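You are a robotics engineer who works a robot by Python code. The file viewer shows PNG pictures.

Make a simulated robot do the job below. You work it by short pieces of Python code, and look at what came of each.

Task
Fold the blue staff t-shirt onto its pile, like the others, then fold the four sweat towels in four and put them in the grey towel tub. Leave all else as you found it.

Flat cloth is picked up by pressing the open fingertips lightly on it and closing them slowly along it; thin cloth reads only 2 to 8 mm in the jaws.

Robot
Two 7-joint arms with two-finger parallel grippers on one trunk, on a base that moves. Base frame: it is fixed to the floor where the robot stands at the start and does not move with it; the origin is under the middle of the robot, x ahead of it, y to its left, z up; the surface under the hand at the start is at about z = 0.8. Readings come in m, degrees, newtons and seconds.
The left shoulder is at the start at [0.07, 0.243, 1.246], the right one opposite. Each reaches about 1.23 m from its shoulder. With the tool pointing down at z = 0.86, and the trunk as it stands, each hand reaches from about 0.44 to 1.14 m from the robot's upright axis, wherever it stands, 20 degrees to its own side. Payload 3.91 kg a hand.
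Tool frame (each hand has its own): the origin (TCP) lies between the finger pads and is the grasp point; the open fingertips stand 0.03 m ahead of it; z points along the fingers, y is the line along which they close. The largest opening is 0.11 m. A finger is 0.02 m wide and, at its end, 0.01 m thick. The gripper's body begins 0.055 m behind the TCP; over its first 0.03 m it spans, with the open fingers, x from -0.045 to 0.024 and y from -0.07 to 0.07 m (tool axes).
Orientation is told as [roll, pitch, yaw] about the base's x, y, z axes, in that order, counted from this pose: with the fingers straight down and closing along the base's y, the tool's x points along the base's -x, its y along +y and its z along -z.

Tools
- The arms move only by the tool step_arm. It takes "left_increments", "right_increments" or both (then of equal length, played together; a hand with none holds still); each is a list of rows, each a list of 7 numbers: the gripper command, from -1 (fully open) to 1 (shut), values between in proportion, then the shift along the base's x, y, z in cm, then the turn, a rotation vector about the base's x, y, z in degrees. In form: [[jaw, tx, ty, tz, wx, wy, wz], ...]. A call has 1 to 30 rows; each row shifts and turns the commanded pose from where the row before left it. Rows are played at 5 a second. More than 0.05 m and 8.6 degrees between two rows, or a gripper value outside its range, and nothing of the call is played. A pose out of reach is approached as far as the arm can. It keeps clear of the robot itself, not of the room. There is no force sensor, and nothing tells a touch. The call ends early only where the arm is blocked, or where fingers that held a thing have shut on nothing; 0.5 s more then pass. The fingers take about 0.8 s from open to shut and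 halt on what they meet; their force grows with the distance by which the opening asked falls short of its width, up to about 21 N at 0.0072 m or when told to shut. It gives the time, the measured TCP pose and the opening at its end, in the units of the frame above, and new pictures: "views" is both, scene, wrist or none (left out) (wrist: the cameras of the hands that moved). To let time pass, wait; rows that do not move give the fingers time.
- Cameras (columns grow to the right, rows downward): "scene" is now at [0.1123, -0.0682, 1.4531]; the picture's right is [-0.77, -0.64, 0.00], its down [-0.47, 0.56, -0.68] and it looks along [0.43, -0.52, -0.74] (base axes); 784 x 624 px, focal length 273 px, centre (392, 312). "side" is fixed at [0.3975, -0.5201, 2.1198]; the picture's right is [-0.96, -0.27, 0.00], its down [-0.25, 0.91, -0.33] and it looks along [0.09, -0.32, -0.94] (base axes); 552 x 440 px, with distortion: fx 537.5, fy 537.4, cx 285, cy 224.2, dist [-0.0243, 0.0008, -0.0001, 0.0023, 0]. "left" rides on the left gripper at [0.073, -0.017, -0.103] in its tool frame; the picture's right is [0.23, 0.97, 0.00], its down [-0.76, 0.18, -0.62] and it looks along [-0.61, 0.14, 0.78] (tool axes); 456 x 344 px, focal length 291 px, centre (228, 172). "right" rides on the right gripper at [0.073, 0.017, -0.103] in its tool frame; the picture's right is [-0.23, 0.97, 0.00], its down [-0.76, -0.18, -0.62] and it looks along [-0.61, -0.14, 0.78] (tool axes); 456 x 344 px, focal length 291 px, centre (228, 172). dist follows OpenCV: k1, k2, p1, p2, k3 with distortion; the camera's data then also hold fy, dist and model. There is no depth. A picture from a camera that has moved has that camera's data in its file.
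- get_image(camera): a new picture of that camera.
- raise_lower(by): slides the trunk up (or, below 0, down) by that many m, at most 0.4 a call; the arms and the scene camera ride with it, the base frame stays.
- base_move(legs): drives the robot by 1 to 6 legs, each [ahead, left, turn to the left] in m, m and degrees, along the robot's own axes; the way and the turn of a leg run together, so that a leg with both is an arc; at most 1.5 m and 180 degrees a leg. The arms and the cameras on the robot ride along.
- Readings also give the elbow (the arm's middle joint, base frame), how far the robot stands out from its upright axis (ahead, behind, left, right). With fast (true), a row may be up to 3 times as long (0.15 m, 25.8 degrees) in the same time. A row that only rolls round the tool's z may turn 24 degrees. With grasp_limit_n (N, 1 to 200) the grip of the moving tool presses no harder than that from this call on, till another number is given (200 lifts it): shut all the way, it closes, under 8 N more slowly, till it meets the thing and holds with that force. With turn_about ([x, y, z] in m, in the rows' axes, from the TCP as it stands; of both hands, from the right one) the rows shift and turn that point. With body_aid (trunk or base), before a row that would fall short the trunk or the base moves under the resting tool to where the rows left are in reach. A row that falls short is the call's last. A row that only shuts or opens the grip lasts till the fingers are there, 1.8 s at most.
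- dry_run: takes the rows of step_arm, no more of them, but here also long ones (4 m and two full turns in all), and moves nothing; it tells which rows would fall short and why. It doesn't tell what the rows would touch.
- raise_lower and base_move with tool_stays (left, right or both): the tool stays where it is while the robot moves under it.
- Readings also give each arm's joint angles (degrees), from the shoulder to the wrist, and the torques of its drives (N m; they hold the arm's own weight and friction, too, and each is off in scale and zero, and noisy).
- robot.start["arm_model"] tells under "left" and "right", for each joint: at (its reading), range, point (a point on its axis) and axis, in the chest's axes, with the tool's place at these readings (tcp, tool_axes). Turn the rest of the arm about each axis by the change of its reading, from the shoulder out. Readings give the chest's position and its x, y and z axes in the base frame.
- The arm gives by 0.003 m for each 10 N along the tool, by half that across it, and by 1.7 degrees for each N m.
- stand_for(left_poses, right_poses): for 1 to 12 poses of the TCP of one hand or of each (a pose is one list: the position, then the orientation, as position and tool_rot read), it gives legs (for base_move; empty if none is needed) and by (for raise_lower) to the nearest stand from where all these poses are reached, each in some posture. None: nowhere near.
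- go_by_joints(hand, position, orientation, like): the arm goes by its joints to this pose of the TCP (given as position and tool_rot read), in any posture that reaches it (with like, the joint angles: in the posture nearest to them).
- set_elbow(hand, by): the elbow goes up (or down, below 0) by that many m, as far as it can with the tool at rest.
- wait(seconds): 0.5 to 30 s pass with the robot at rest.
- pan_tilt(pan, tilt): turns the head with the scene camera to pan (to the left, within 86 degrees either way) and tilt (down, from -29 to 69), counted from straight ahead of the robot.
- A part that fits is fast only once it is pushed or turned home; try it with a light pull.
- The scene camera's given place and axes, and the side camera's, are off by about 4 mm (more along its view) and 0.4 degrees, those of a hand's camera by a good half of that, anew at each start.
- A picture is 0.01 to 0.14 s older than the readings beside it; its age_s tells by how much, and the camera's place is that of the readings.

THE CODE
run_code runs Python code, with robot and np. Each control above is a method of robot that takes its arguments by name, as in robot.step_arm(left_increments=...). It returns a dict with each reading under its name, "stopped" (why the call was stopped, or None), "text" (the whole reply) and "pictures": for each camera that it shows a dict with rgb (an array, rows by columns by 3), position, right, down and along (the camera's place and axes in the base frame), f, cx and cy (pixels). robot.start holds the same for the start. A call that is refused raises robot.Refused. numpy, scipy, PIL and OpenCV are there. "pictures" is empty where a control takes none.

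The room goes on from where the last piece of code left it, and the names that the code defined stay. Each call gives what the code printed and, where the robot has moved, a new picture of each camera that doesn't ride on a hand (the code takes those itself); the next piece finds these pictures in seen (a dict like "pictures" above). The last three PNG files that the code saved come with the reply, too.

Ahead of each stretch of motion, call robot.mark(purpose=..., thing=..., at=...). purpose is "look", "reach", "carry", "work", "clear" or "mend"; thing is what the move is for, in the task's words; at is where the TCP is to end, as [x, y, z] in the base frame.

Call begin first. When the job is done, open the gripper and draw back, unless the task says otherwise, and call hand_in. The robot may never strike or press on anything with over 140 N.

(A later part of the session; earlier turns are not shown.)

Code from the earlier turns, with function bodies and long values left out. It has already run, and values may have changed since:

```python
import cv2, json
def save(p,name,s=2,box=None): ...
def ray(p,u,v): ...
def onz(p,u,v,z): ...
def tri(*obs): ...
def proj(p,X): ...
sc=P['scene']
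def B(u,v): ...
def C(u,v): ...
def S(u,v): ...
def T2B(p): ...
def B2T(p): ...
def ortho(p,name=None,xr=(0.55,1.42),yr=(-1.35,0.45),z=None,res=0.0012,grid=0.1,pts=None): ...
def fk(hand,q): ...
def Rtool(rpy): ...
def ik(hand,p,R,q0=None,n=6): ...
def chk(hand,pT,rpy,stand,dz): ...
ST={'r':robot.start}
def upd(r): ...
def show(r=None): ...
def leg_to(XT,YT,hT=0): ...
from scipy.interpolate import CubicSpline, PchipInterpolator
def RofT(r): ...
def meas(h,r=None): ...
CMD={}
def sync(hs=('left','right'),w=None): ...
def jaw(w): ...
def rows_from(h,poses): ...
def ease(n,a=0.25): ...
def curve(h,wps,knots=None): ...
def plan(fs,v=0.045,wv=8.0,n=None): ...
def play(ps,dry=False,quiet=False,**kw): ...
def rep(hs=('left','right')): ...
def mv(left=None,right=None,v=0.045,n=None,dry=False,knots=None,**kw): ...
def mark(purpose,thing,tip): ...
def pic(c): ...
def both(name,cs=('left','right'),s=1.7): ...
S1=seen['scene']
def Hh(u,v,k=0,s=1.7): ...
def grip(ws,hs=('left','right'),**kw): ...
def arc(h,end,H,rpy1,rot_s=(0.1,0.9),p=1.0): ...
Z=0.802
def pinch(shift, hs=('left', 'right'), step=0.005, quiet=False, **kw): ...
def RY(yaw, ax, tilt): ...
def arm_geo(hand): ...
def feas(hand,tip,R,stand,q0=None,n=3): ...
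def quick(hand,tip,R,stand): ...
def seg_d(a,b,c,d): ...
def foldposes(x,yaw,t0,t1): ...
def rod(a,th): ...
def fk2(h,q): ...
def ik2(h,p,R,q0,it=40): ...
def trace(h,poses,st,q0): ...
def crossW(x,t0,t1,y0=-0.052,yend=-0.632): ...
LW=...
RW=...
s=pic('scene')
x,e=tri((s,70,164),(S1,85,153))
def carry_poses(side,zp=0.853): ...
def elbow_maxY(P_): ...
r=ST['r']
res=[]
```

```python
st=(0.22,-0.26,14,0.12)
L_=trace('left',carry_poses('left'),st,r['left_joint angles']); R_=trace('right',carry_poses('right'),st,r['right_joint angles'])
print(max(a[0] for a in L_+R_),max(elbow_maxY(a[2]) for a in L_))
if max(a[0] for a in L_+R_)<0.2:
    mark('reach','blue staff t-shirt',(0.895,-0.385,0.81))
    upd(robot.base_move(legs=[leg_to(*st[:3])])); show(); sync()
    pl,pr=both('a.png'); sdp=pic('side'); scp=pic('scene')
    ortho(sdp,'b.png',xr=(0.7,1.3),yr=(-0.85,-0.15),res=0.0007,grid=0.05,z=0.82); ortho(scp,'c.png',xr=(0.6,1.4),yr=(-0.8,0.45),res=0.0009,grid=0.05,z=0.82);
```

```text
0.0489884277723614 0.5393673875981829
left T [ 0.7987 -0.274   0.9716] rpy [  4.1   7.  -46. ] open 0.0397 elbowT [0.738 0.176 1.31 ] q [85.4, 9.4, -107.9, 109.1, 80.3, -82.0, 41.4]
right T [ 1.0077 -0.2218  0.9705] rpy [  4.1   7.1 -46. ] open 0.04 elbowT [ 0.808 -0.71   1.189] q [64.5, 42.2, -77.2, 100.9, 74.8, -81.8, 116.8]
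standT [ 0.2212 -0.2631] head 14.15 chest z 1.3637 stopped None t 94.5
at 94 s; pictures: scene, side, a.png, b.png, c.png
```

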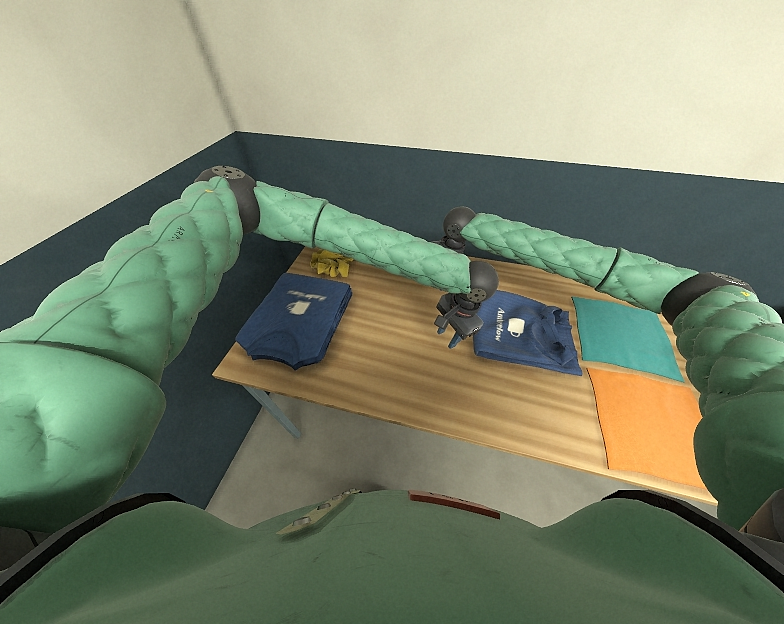

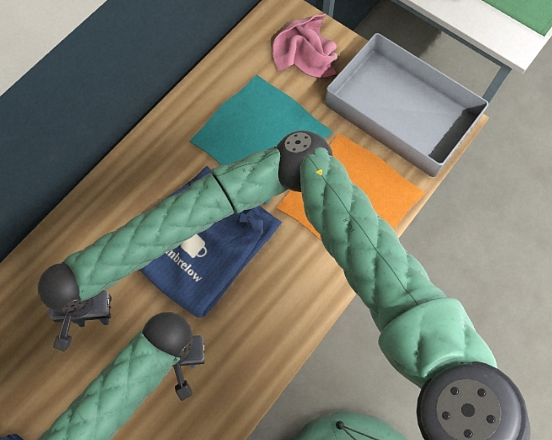

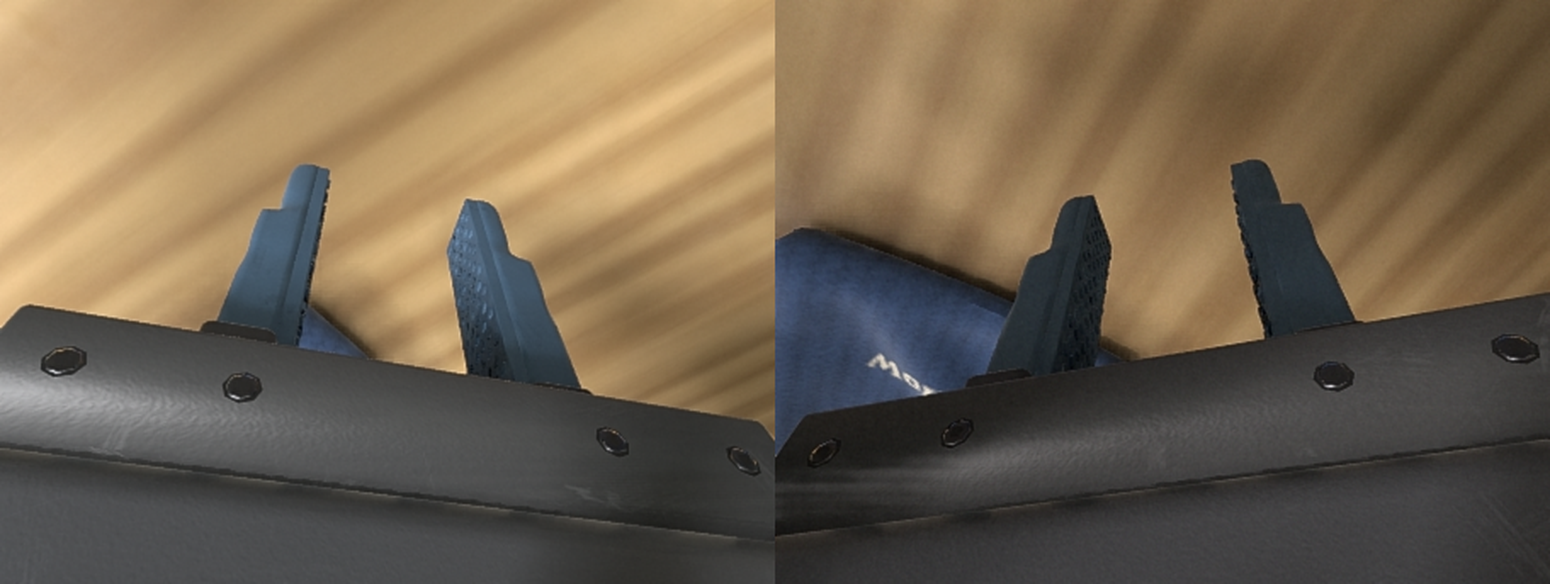

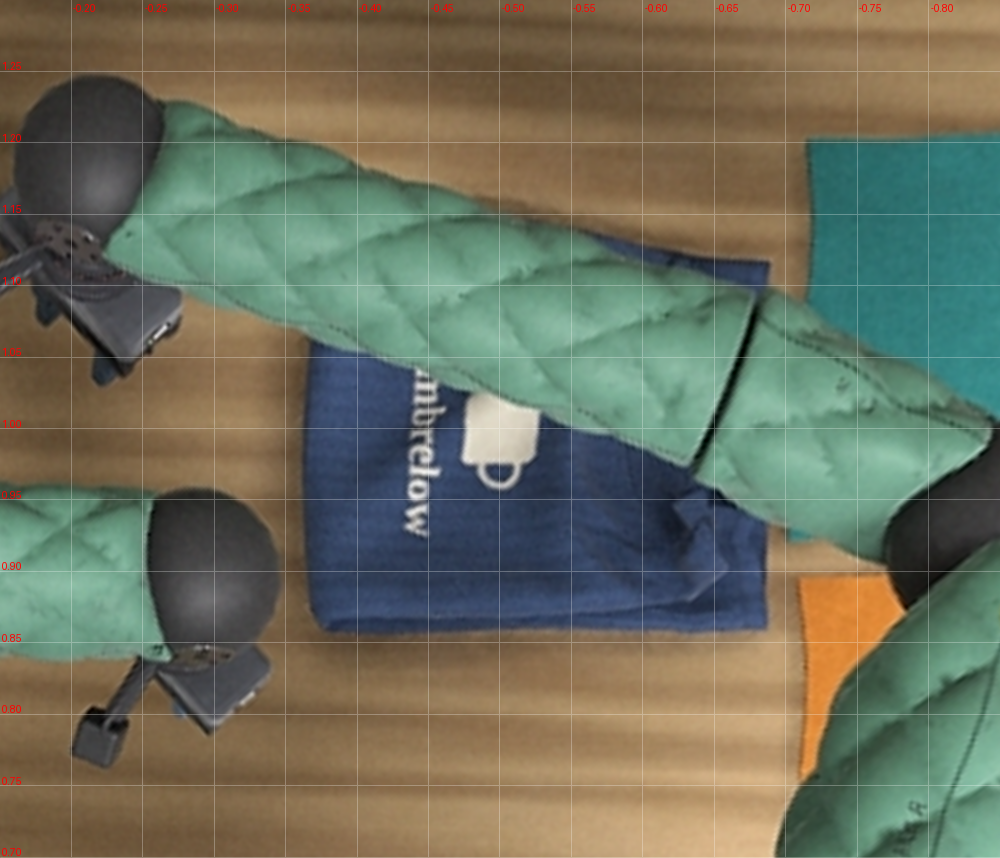

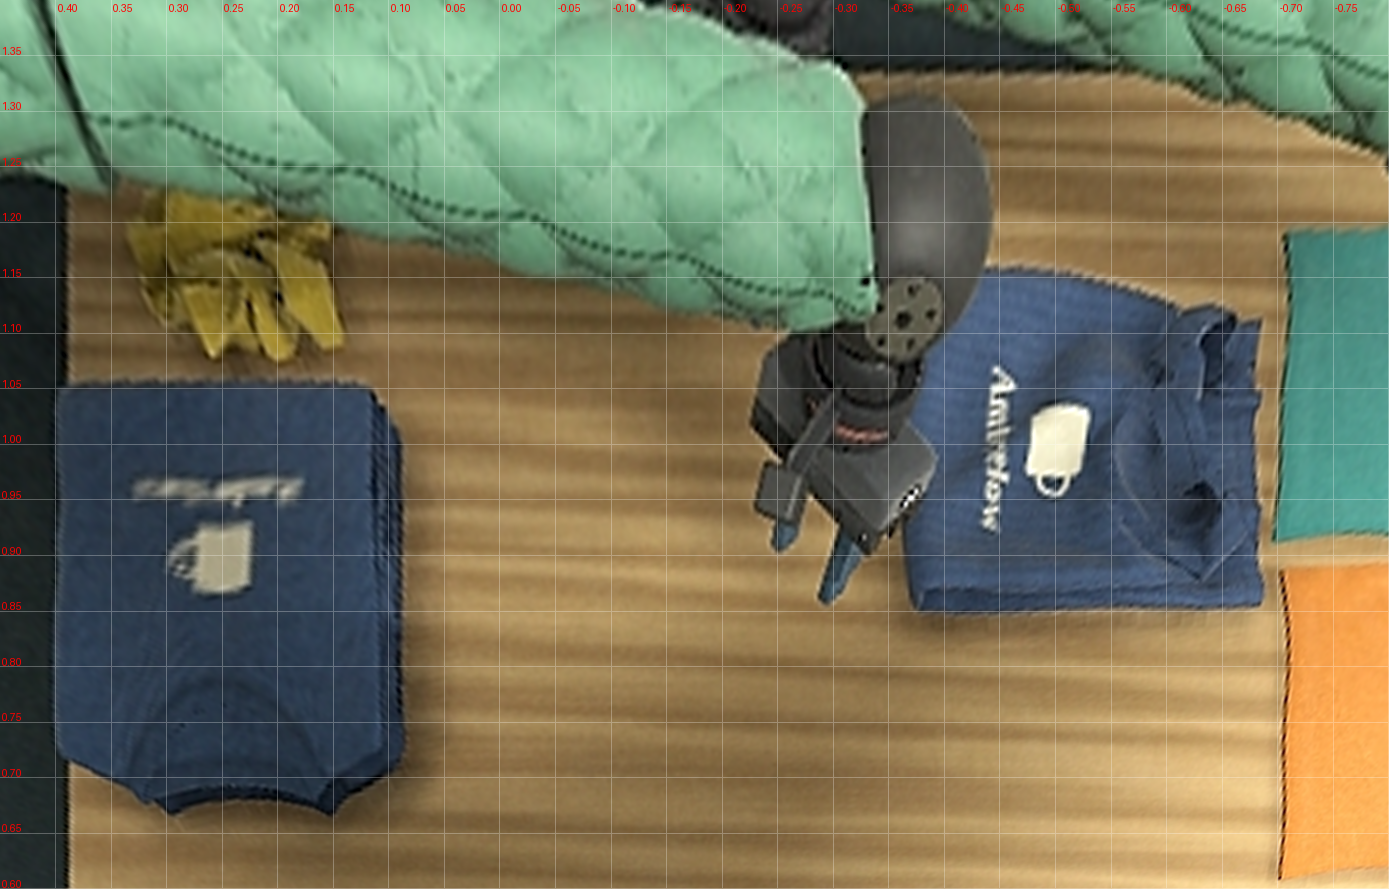

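```python
LW=[((0.875,-0.365,0.89),(0,0,-8),0.055),((0.893,-0.378,0.85),(0,0,0),0.055)]
RW=[((1.085,-0.35,0.89),(0,0,-8),0.055),((1.10,-0.378,0.85),(0,0,0),0.055)]
r=mv(LW,RW,dry=True,knots=[0,.7,1])
if 'every row' in r['text']:
    mv(LW,RW,knots=[0,.7,1],v=0.035)
    pl,pr=both('a.png')
    ortho(pl,'b.png',xr=(0.8,1.0),yr=(-0.5,-0.28),res=0.0003,grid=0.02,z=0.815);ortho(pr,'c.png',xr=(1.0,1.2),yr=(-0.5,-0.28),res=0.0003,grid=0.02,z=0.815);
```

```text
dry 9 every row is in reach
left tip [ 0.8928 -0.3781  0.8495] err mm [-0.2 -0.1 -0.5] rpy [-0.   0.1  0. ] open 0.0548 elb [0.74 0.08 1.22] tq [51.72, -6.75, 18.4, 3.08, -0.08, -0.17, 0.21]
right tip [ 1.1    -0.3789  0.8494] err mm [-0.  -0.9 -0.6] rpy [-0.1 -0.1  0.1] open 0.0551 elb [ 0.79 -0.76  1.2 ] tq [37.41, 11.72, 21.91, 2.25, -0.11, -0.35, -0.11]
at 97 s; pictures: scene, side, a.png, b.png, c.png
```

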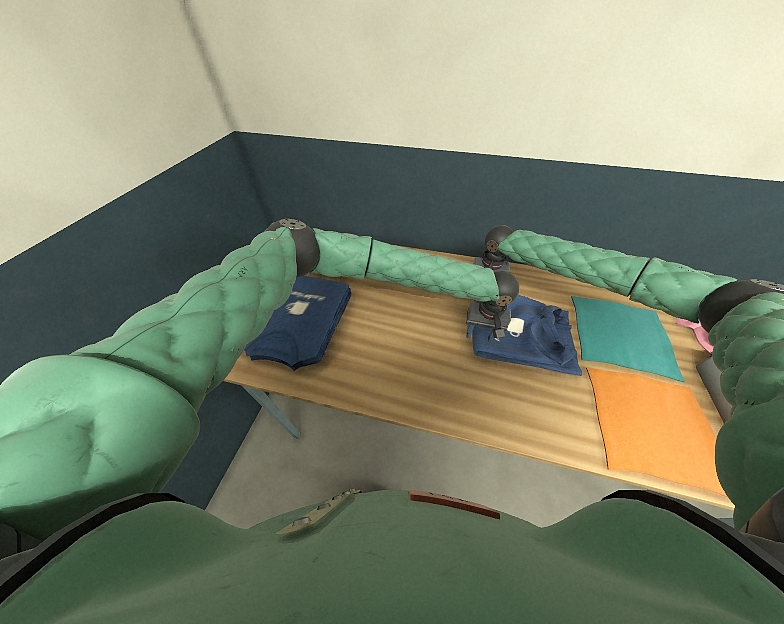

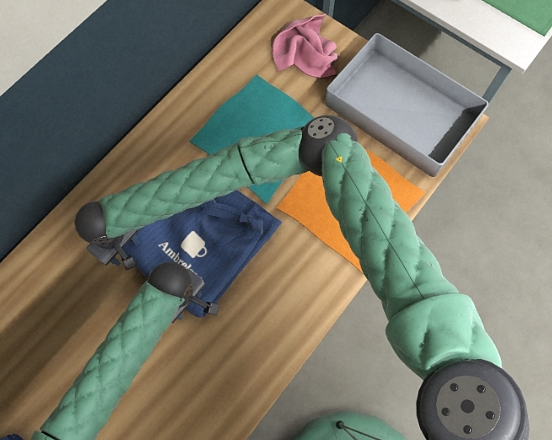

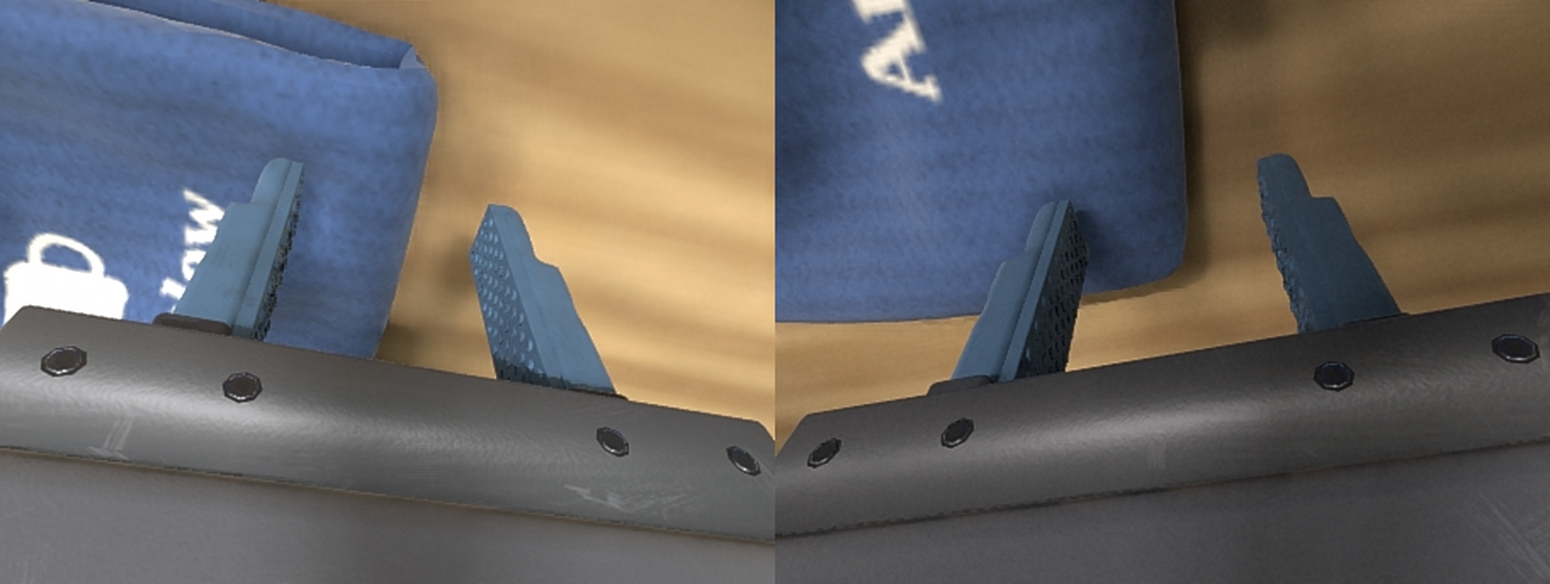

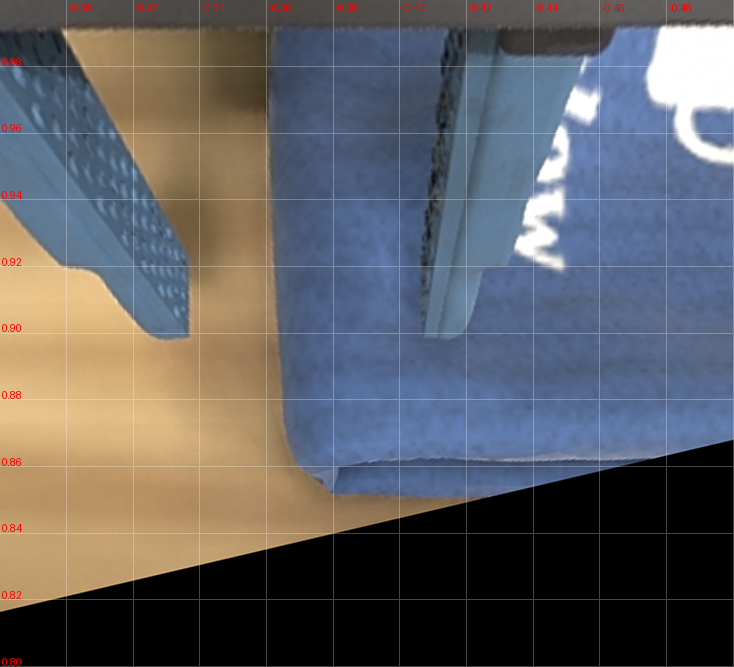

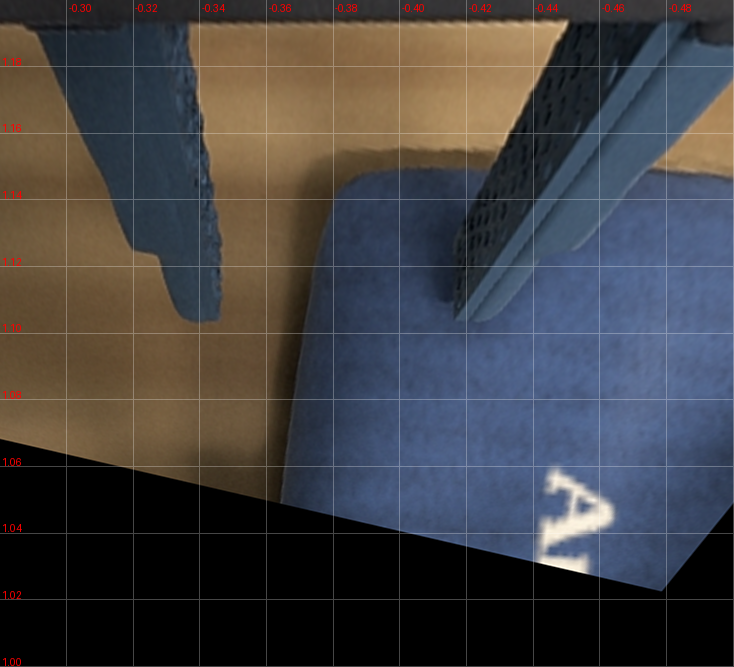

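```python
mark('work','blue staff t-shirt',(0.892,-0.376,0.8055))
mv([((0.892,-0.376,0.82),None,0.05),((0.892,-0.376,0.8055),None,0.05)],[((1.098,-0.383,0.82),None,0.05),((1.098,-0.383,0.8055),None,0.05)],v=0.015)
pinch({'left':(0,-0.016,0),'right':(0,-0.016,0)},step=0.006)
pl,pr=both('a.png')
```

```text
left tip [ 0.8921 -0.3766  0.808 ] err mm [ 0.1 -0.6  2.5] rpy [-0.2  0.1 -0. ] open 0.0496 elb [0.74 0.08 1.19] tq [46.01, -7.83, 16.85, 2.57, 0.04, 0.32, 0.12]
right tip [ 1.0981 -0.3837  0.809 ] err mm [ 0.1 -0.7  3.5] rpy [-0.3  0.   0. ] open 0.0502 elb [ 0.78 -0.75  1.18] tq [31.45, 11.98, 15.35, 1.05, 0.38, -0.1, 0.0]
left tip [ 0.8924 -0.3919  0.8082] err mm [0.4 0.1 2.7] rpy [ 0.3 -0.3 -0.1] open 0.0078 elb [0.74 0.06 1.19] tq [46.03, -7.86, 16.15, 3.03, 0.02, 0.47, 0.25]
right tip [ 1.0983 -0.3977  0.8091] err mm [0.3 1.3 3.6] rpy [0. 0. 0.] open 0.0084 elb [ 0.78 -0.76  1.18] tq [30.4, 16.01, 15.31, 0.5, -0.68, -0.59, -0.06]
at 105 s; pictures: scene, side, a.png
```

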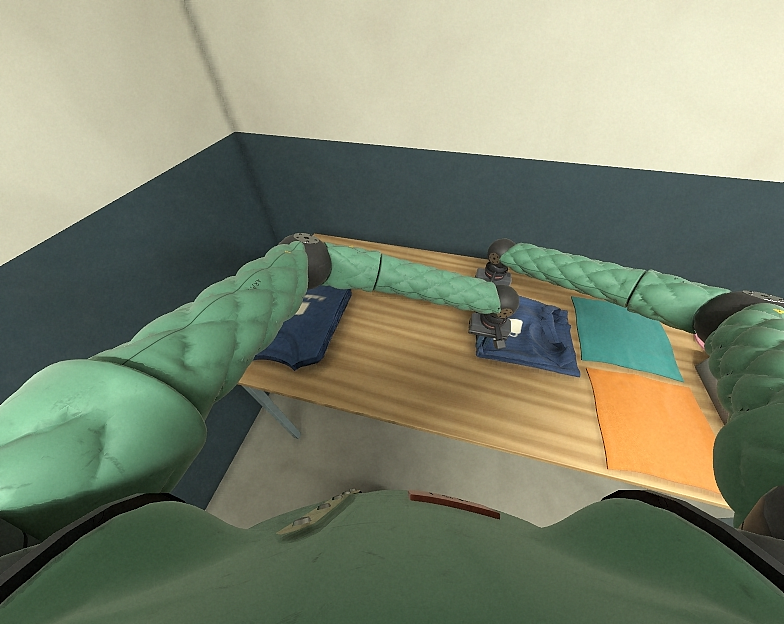

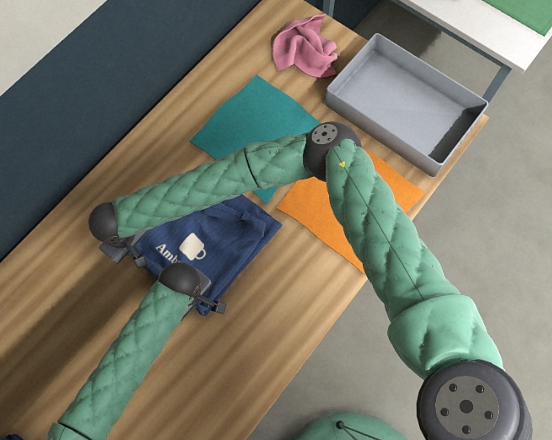

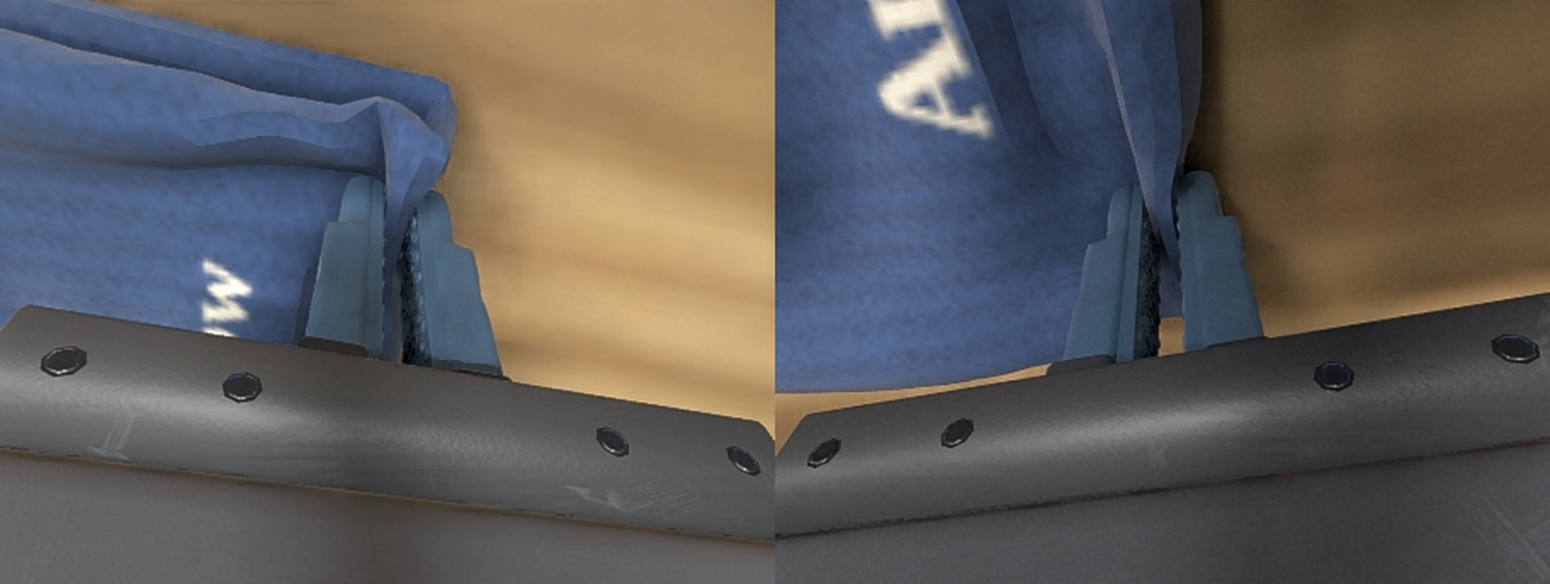

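```python
def pairfs(keys,knots=None):
    # keys: list of (centre, yaw, tilt) relative turns about the present pair; returns per-hand pose functions
    c0=(CMD['left'][0]+CMD['right'][0])/2
    K=np.array([np.r_[c0,0,0]]+[np.r_[k[0],k[1],k[2]] for k in keys],float)
    if knots is None:
        d=np.linalg.norm(np.diff(K[:,:3],axis=0),axis=1)+np.abs(np.diff(K[:,3:],axis=0)).sum(1)*0.001; knots=np.r_[0,np.cumsum(d)]/d.sum()
    cs=PchipInterpolator(knots,K); ax=CMD['right'][0]-CMD['left'][0]; ax[2]=0; ax/=np.linalg.norm(ax)
    def mk(h):
        t0,Ra,w=CMD[h]; off=t0-c0
        def f(s):
            k=cs(s); Rz=rod([0,0,1],np.radians(k[3]))
            return k[:3]+Rz@off, Rz@rod(ax,np.radians(k[4]))@Ra, w
        return f
    return {h:mk(h) for h in('left','right')}
keys=[((0.99,-0.44,0.95),-2,0),((0.96,-0.42,1.10),-10,0),((0.87,-0.25,1.195),-38,0),((0.74,0.02,1.21),-72,0),((0.655,0.227,1.20),-90,0)]
ps=plan(pairfs(keys),v=0.04)
r=play(ps,dry=True)
if 'every row' in r['text']:
    mark('carry','blue staff t-shirt',(1.0,0.33,0.87))
    play(ps); show()
    pl,pr=both('a.png'); s=pic('scene'); save(s,'b.png',3,(100,100,480,440))
```

```text
dry 40 right hand would fall short: row 28, 29, 30 (row 28: the arm would meet the robot's body; short by 0.006 m and 0.0 degrees; another posture of the arm reaches the last pose; with body_aid the robot looks for a place from which the rows are in reach)
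at 105 s; pictures: scene, side
```

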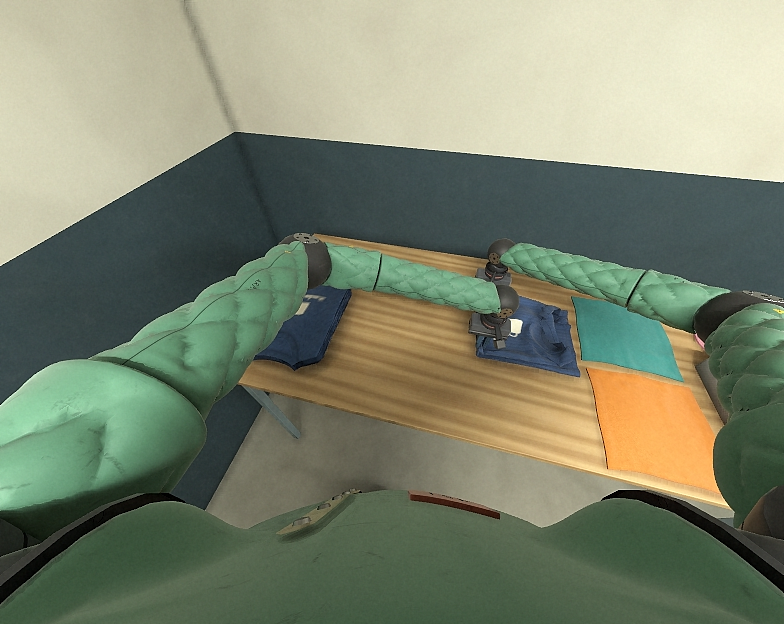

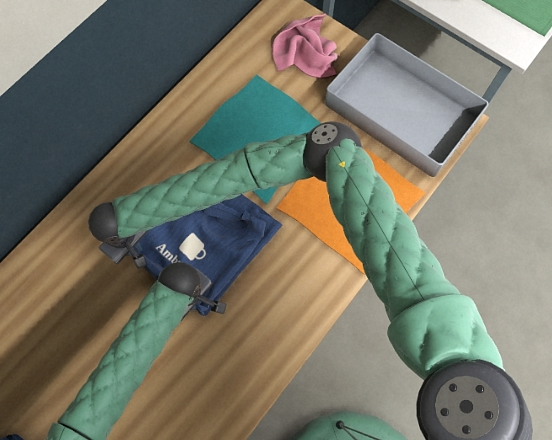

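```python
keys=[((0.99,-0.44,0.95),-2,0),((0.96,-0.42,1.10),-10,-5),((0.88,-0.25,1.195),-38,-14),((0.77,0.02,1.205),-72,-23),((0.685,0.227,1.19),-90,-27)]
ps=plan(pairfs(keys),v=0.04)
full=plan(pairfs(keys+[((0.76,0.227,1.11),-90,-28),((0.9,0.227,0.97),-90,-29),((1.01,0.227,0.875),-90,-30)]),v=0.04)
r=play(full,dry=True); r2=play(ps,dry=True)
if 'every row' in r['text'] and 'every row' in r2['text']:
    mark('carry','blue staff t-shirt',(1.0,0.33,0.87))
    play(ps); show()
    pl,pr=both('a.png'); s=pic('scene'); save(s,'b.png',3,(100,100,480,440))
```

```text
dry 61 every row is in reach
dry 39 every row is in reach
left tip [0.6876 0.3298 1.1899] err mm [-0.9 -0.2 -0.1] rpy [-27.1   0.7 -90. ] open 0.007 elb [0.32 0.53 1.39] tq [34.67, -5.33, 19.32, -2.73, 0.03, -0.73, 0.21]
right tip [0.6814 0.1237 1.1899] err mm [-0.1 -0.3 -0.1] rpy [-26.8   0.7 -90.1] open 0.0078 elb [ 0.81 -0.33  1.62] tq [37.61, 8.79, 18.19, -7.02, 0.58, -0.21, 0.05]
left T [0.7013 0.3295 1.2166] rpy [-27.1   0.7 -90. ] open 0.007 elbowT [0.321 0.525 1.388] q [96.8, 70.0, -94.7, 113.1, 105.5, -114.2, -58.2]
right T [0.6949 0.1233 1.2167] rpy [-26.8   0.7 -90.1] open 0.0078 elbowT [ 0.806 -0.334  1.619] q [119.9, 0.5, -117.8, 100.2, 149.1, -59.5, 173.3]
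standT [ 0.2214 -0.2634] head 14.15 chest z 1.364 stopped None t 114.7
at 116 s; pictures: scene, side, a.png, b.png
```

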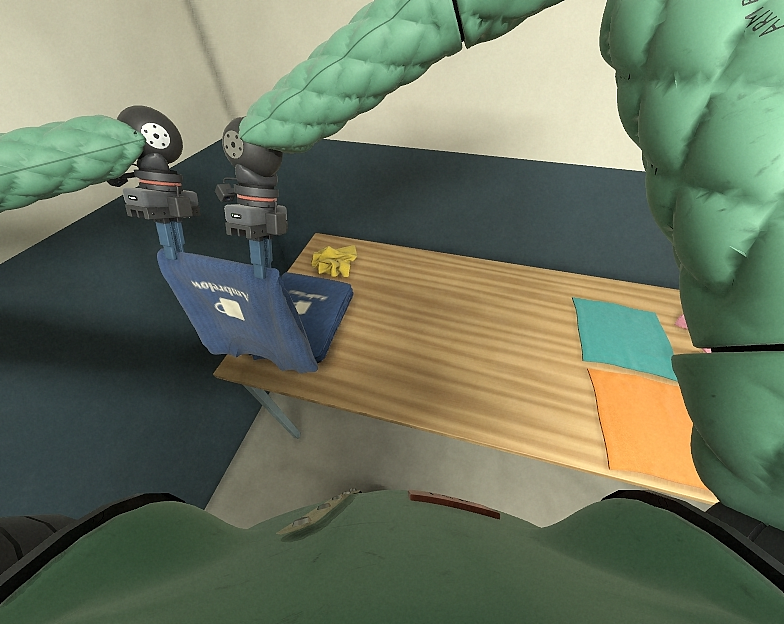

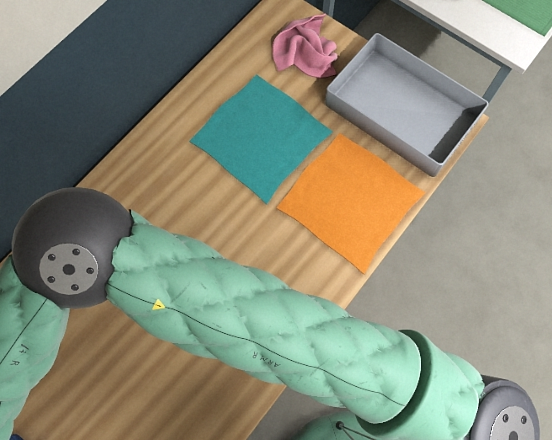

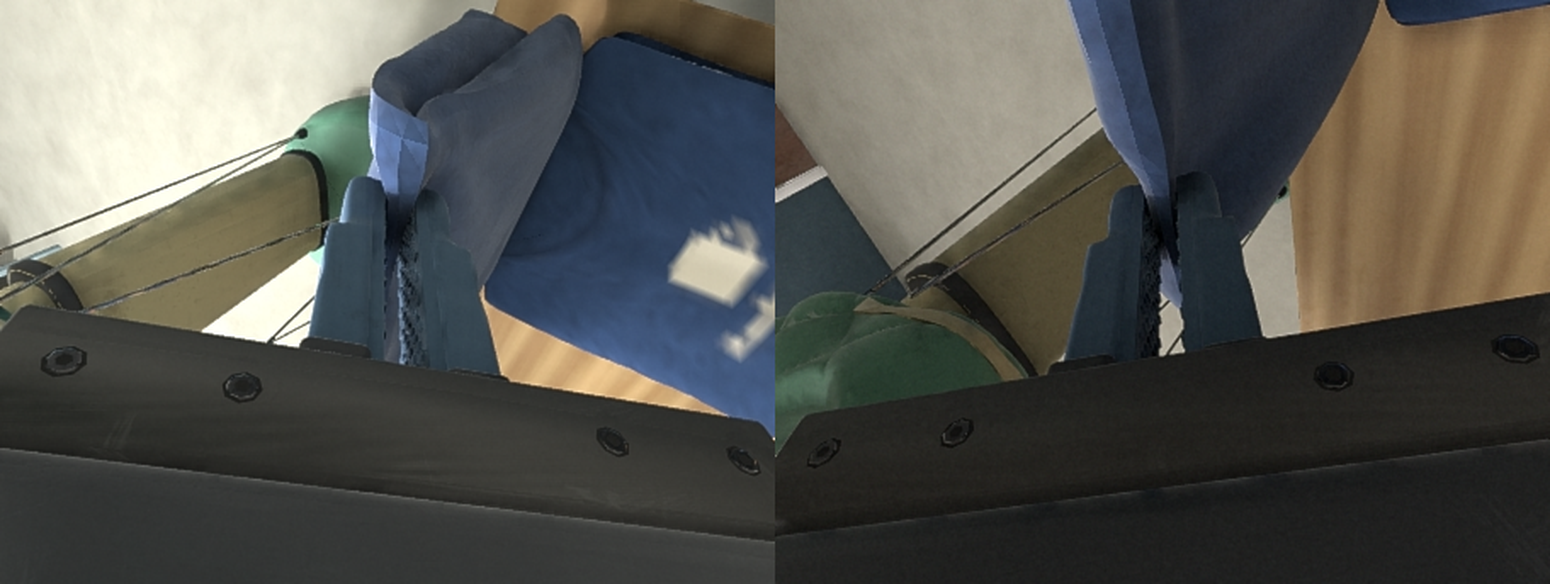

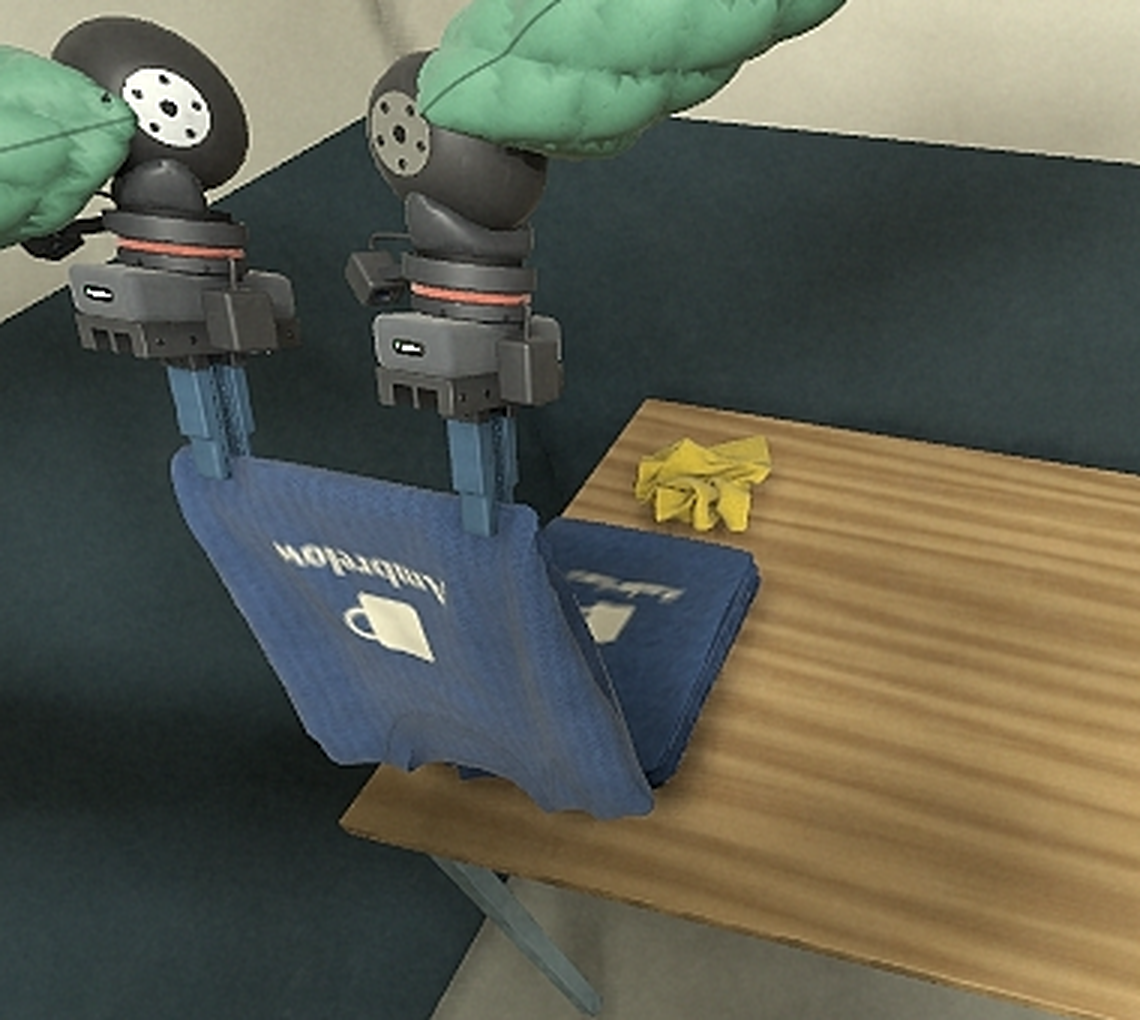

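```python
def centroid(p,box,thr):
    a=np.asarray(p['rgb'])[box[1]:box[3],box[0]:box[2]].astype(float); m=(a[...,0]>thr).astype(np.uint8)
    m=cv2.morphologyEx(m,cv2.MORPH_OPEN,np.ones((3,3),np.uint8))
    n,l,stt,c=cv2.connectedComponentsWithStats(m); k=1+np.argmax(stt[1:,4]); return box[0]+c[k][0],box[1]+c[k][1]
a=centroid(pl,(385,132,450,182),150); b=centroid(scp,(286,299,312,318),120); c=centroid(S1 if False else seen['scene'],(0,0,10,10),-1)
print(a,b); x,e=tri((pl,*a),(scp,*b)); print('logo',B2T(x),e)
ortho(pl,'a.png',xr=(0.55,1.1),yr=(0.0,0.45),res=0.0006,grid=0.05,z=float(x[2])); ortho(scp,'b.png',xr=(0.55,1.1),yr=(0.0,0.45),res=0.0006,grid=0.05,z=float(x[2]));
def at_plane(p,u,v,axis,val):
    o,d=ray(p,u,v); o=B2T(o); d=B2T(d); return o+d*(val-o[axis])/d[axis]
for n_,uv in(('collar tip L',(408,770)),('collar tip R',(550,810)),('corner L',(335,763)),('corner R',(650,812))):
    print(n_,[at_plane(s,100+uv[0]/3,100+uv[1]/3,2,z).round(3) for z in(0.87,0.90)])
```

```text
(np.float64(420.4182804027885), np.float64(157.13090627420604)) (np.float64(299.4575163398693), np.float64(307.65359477124184))
logo [0.87087085 0.22831761 0.85381721] [0.0009, 0.0009]
collar tip L [array([0.641, 0.316, 0.87 ]), array([0.629, 0.293, 0.9  ])]
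collar tip R [array([0.636, 0.162, 0.87 ]), array([0.624, 0.146, 0.9  ])]
corner L [array([0.63, 0.39, 0.87]), array([0.619, 0.364, 0.9  ])]
corner R [array([0.657, 0.071, 0.87 ]), array([0.644, 0.058, 0.9  ])]
at 116 s; pictures: a.png, b.png
```

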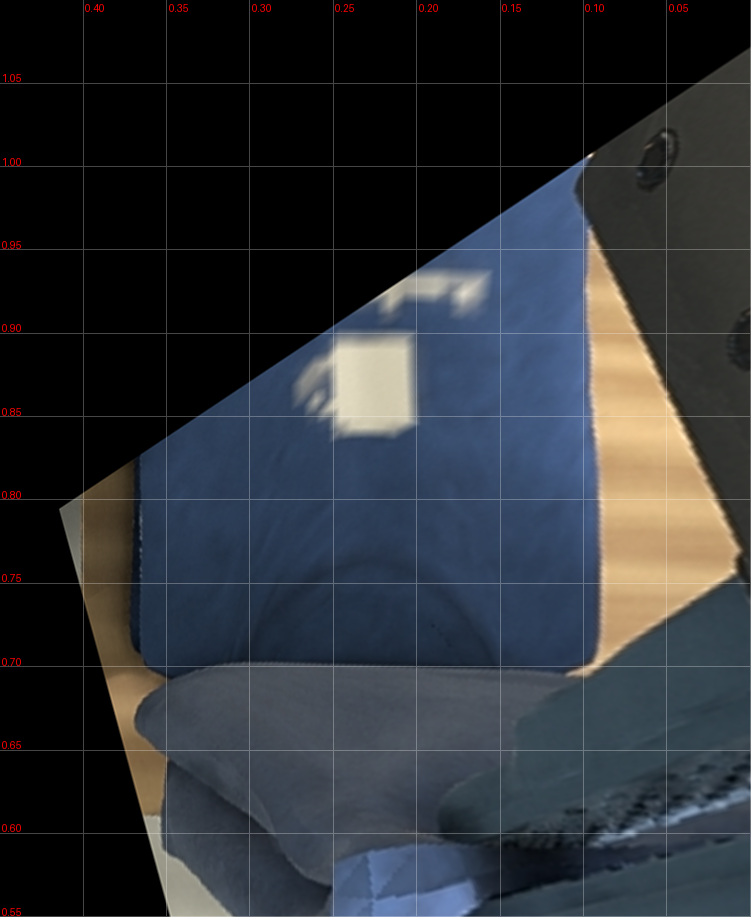

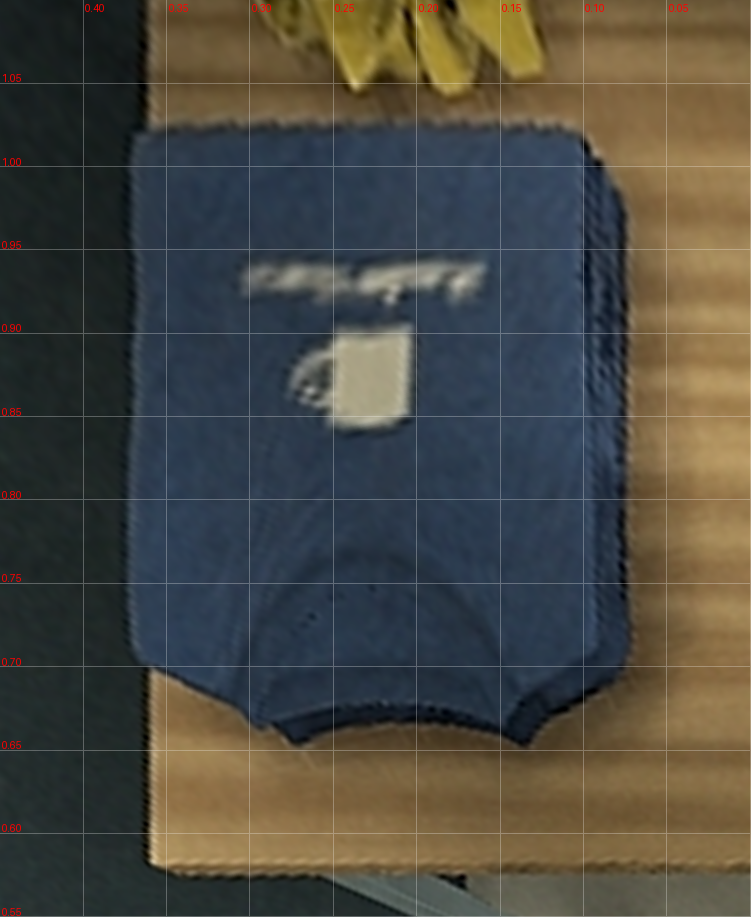

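```python
keys=[((0.682,0.229,1.155),0,0),((0.725,0.230,1.108),0,-1),((0.86,0.231,0.98),0,-2),((0.955,0.231,0.893),0,-3),((0.988,0.231,0.872),0,-3)]
ps=plan(pairfs(keys),v=0.028)
r=play(ps,dry=True)
if 'every row' in r['text']:
    play(ps); show()
    pl,pr=both('a.png'); s=pic('scene'); save(s,'b.png',5,(190,200,400,410)); ortho(s,'c.png',xr=(0.55,1.1),yr=(0.0,0.45),res=0.0006,grid=0.05,z=0.865);
```

```text
dry 22 every row is in reach
left tip [0.9901 0.3343 0.8721] err mm [-1.4  0.3  0.1] rpy [-30.2   1.  -90.1] open 0.007 elb [0.62 0.35 1.25] tq [59.85, 1.65, 15.73, -3.9, -0.15, -0.29, 0.23]
right tip [0.9831 0.1282 0.8722] err mm [-1.4  0.2  0.2] rpy [-30.3   1.  -90.5] open 0.0078 elb [ 0.84 -0.27  1.28] tq [50.2, -1.94, 13.41, -5.01, 0.21, -0.34, 0.01]
left T [1.0052 0.3338 0.898 ] rpy [-30.2   1.  -90.1] open 0.007 elbowT [0.621 0.351 1.251] q [77.2, 31.8, -100.9, 53.1, 94.6, -98.8, -82.1]
right T [0.9982 0.1277 0.8981] rpy [-30.3   1.  -90.5] open 0.0078 elbowT [ 0.845 -0.274  1.277] q [82.6, -4.8, -118.6, 45.7, 132.3, -79.3, 144.6]
standT [ 0.2214 -0.2634] head 14.15 chest z 1.3635 stopped None t 120.8
at 121 s; pictures: scene, side, a.png, b.png, c.png
```

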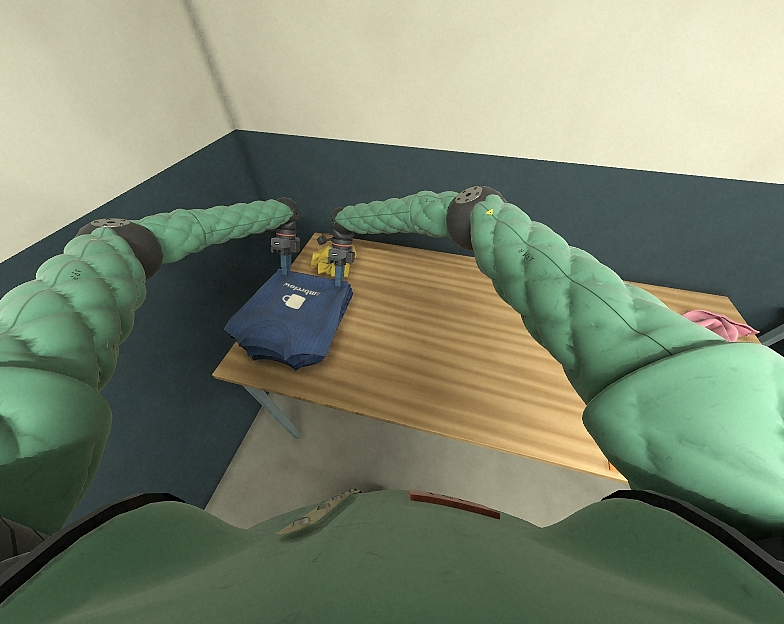

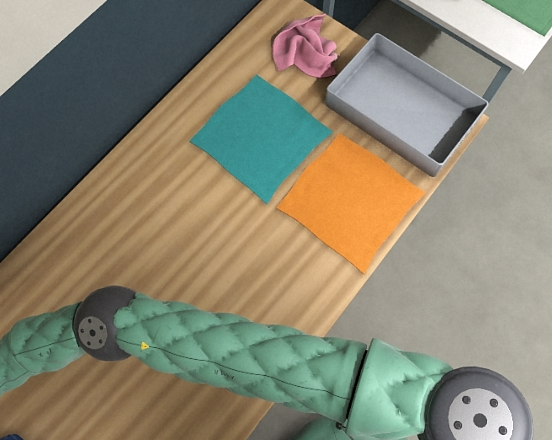

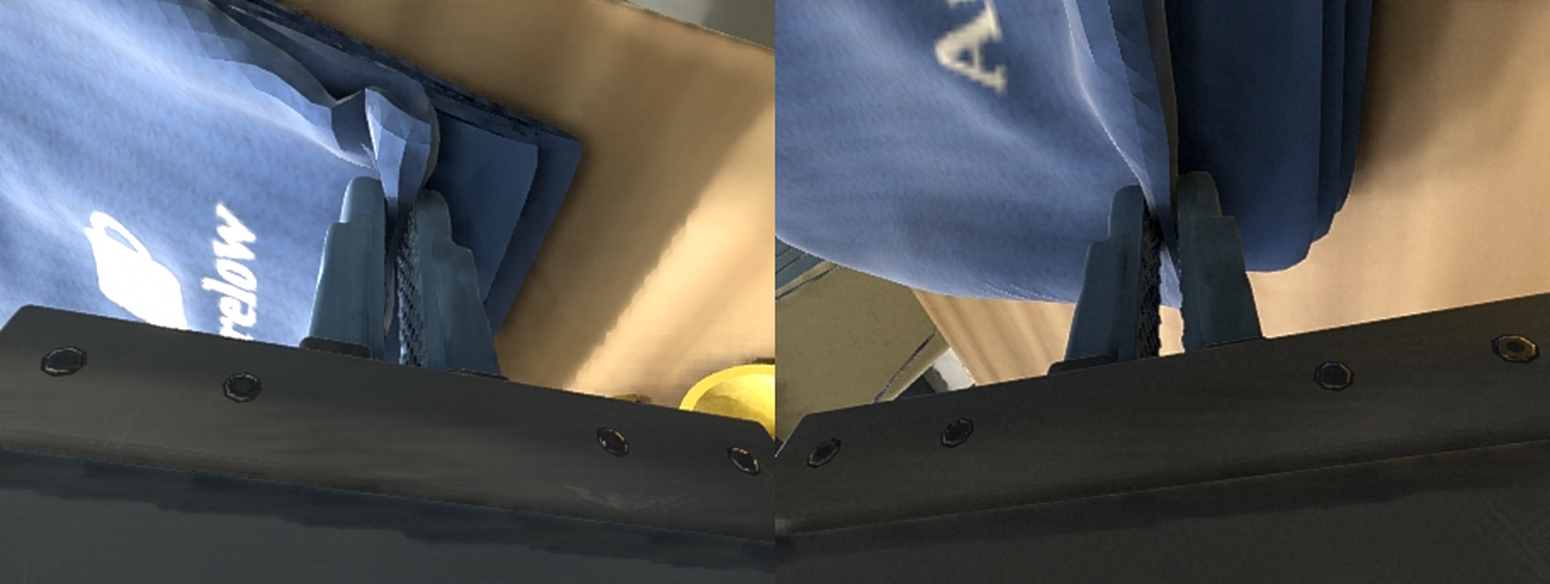

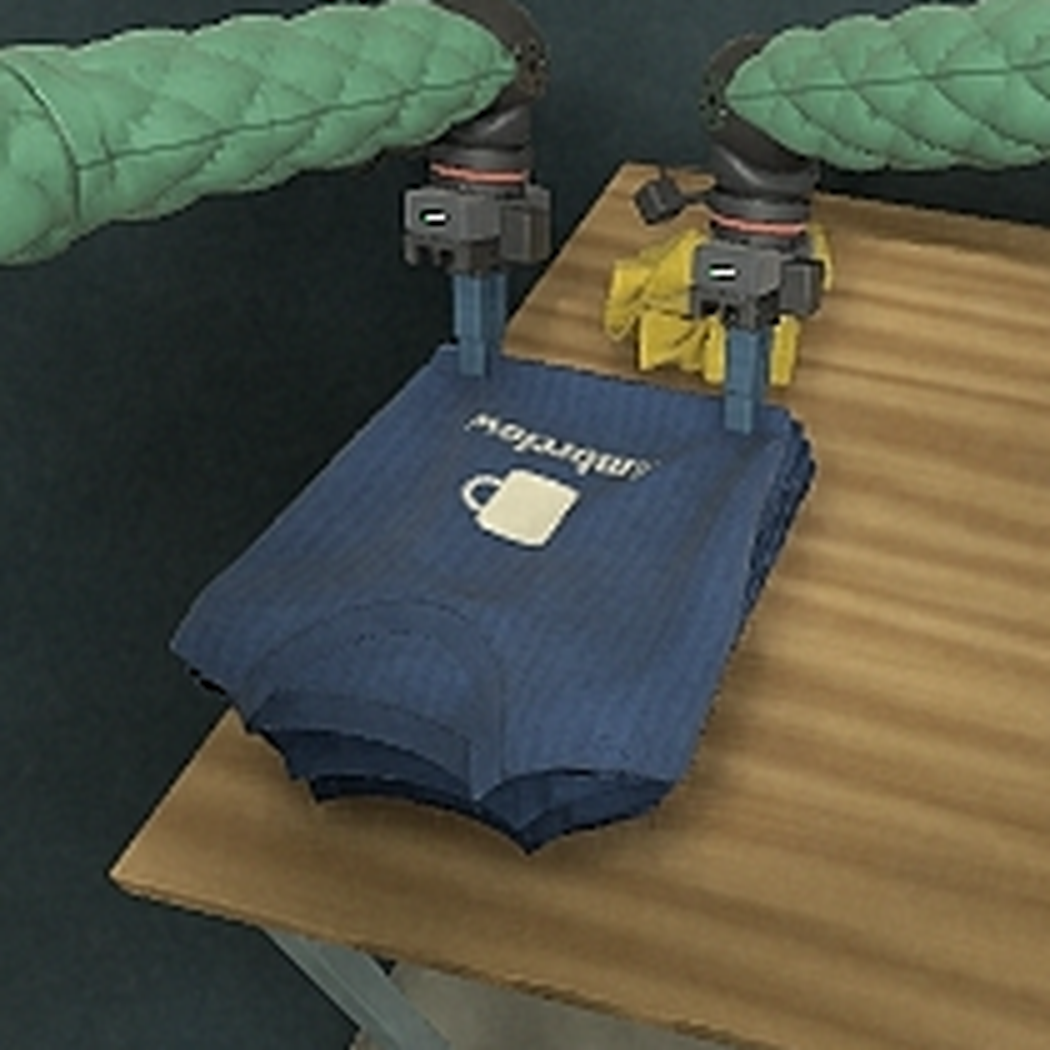

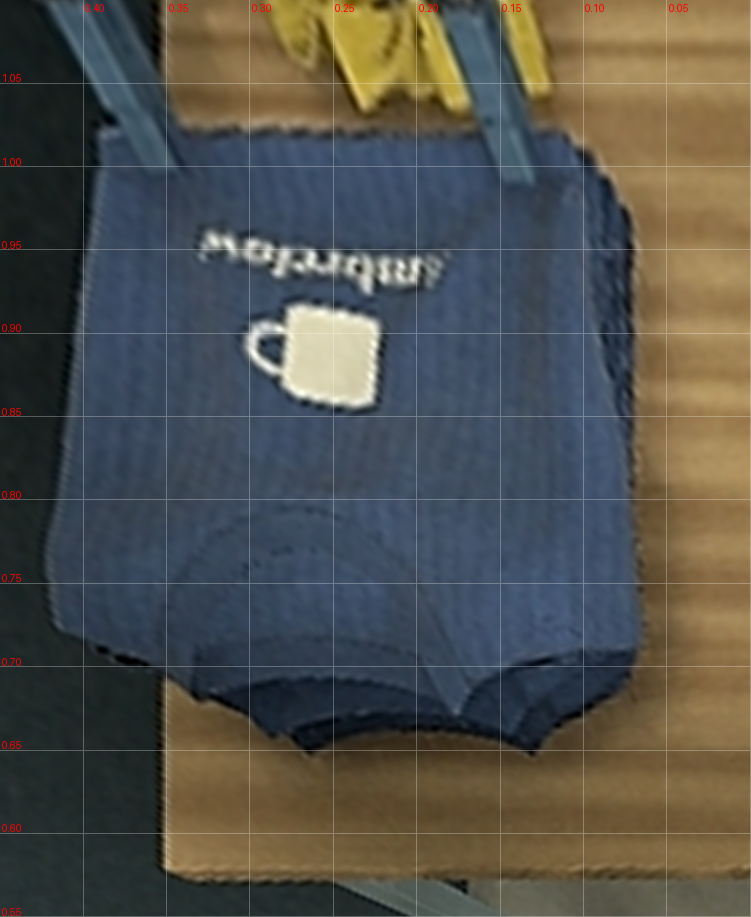

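```python
S_hold=s
play(plan(pairfs([((0.997,0.231,0.866),0,0)]),n=2),quiet=True)
mark('clear','blue staff t-shirt',(1.0,0.33,1.05))
ps={h:[(CMD[h][0]+np.array([0.007,0,0.002])*k,CMD[h][1],w) for k,w in((1,0.02),(2,0.035),(2.6,0.045))] for h in('left','right')}
play(ps,quiet=True)
LW=[((1.035,0.334,0.93),None,None),((1.02,0.325,1.06),None,None)]
RW=[((1.028,0.128,0.93),None,None),((1.01,0.10,1.06),None,None)]
r=mv(LW,RW,dry=True)
if 'every row' in r['text']: mv(LW,RW,v=0.04)
pl,pr=both('a.png'); s=pic('scene'); save(s,'b.png',5,(190,200,400,410))
save(np.hstack([ortho(q,xr=(0.6,1.1),yr=(0.0,0.45),res=0.0009,z=0.875) for q in(pl,pr,s)]),'c.png',1)
```

```text
dry 6 every row is in reach
left tip [1.0181 0.3247 1.0617] err mm [-1.9 -0.3  1.7] rpy [-29.9   1.1 -90. ] open 0.0452 elb [0.62 0.37 1.34] tq [59.26, -1.51, 16.41, -2.82, -0.01, -0.7, 0.45]
right tip [1.0083 0.0981 1.0617] err mm [-1.7 -1.9  1.7] rpy [-30.2   0.6 -90.4] open 0.0452 elb [ 0.87 -0.33  1.4 ] tq [50.92, 0.75, 17.76, -6.57, 0.63, -0.46, -0.01]
at 125 s; pictures: scene, side, a.png, b.png, c.png
```

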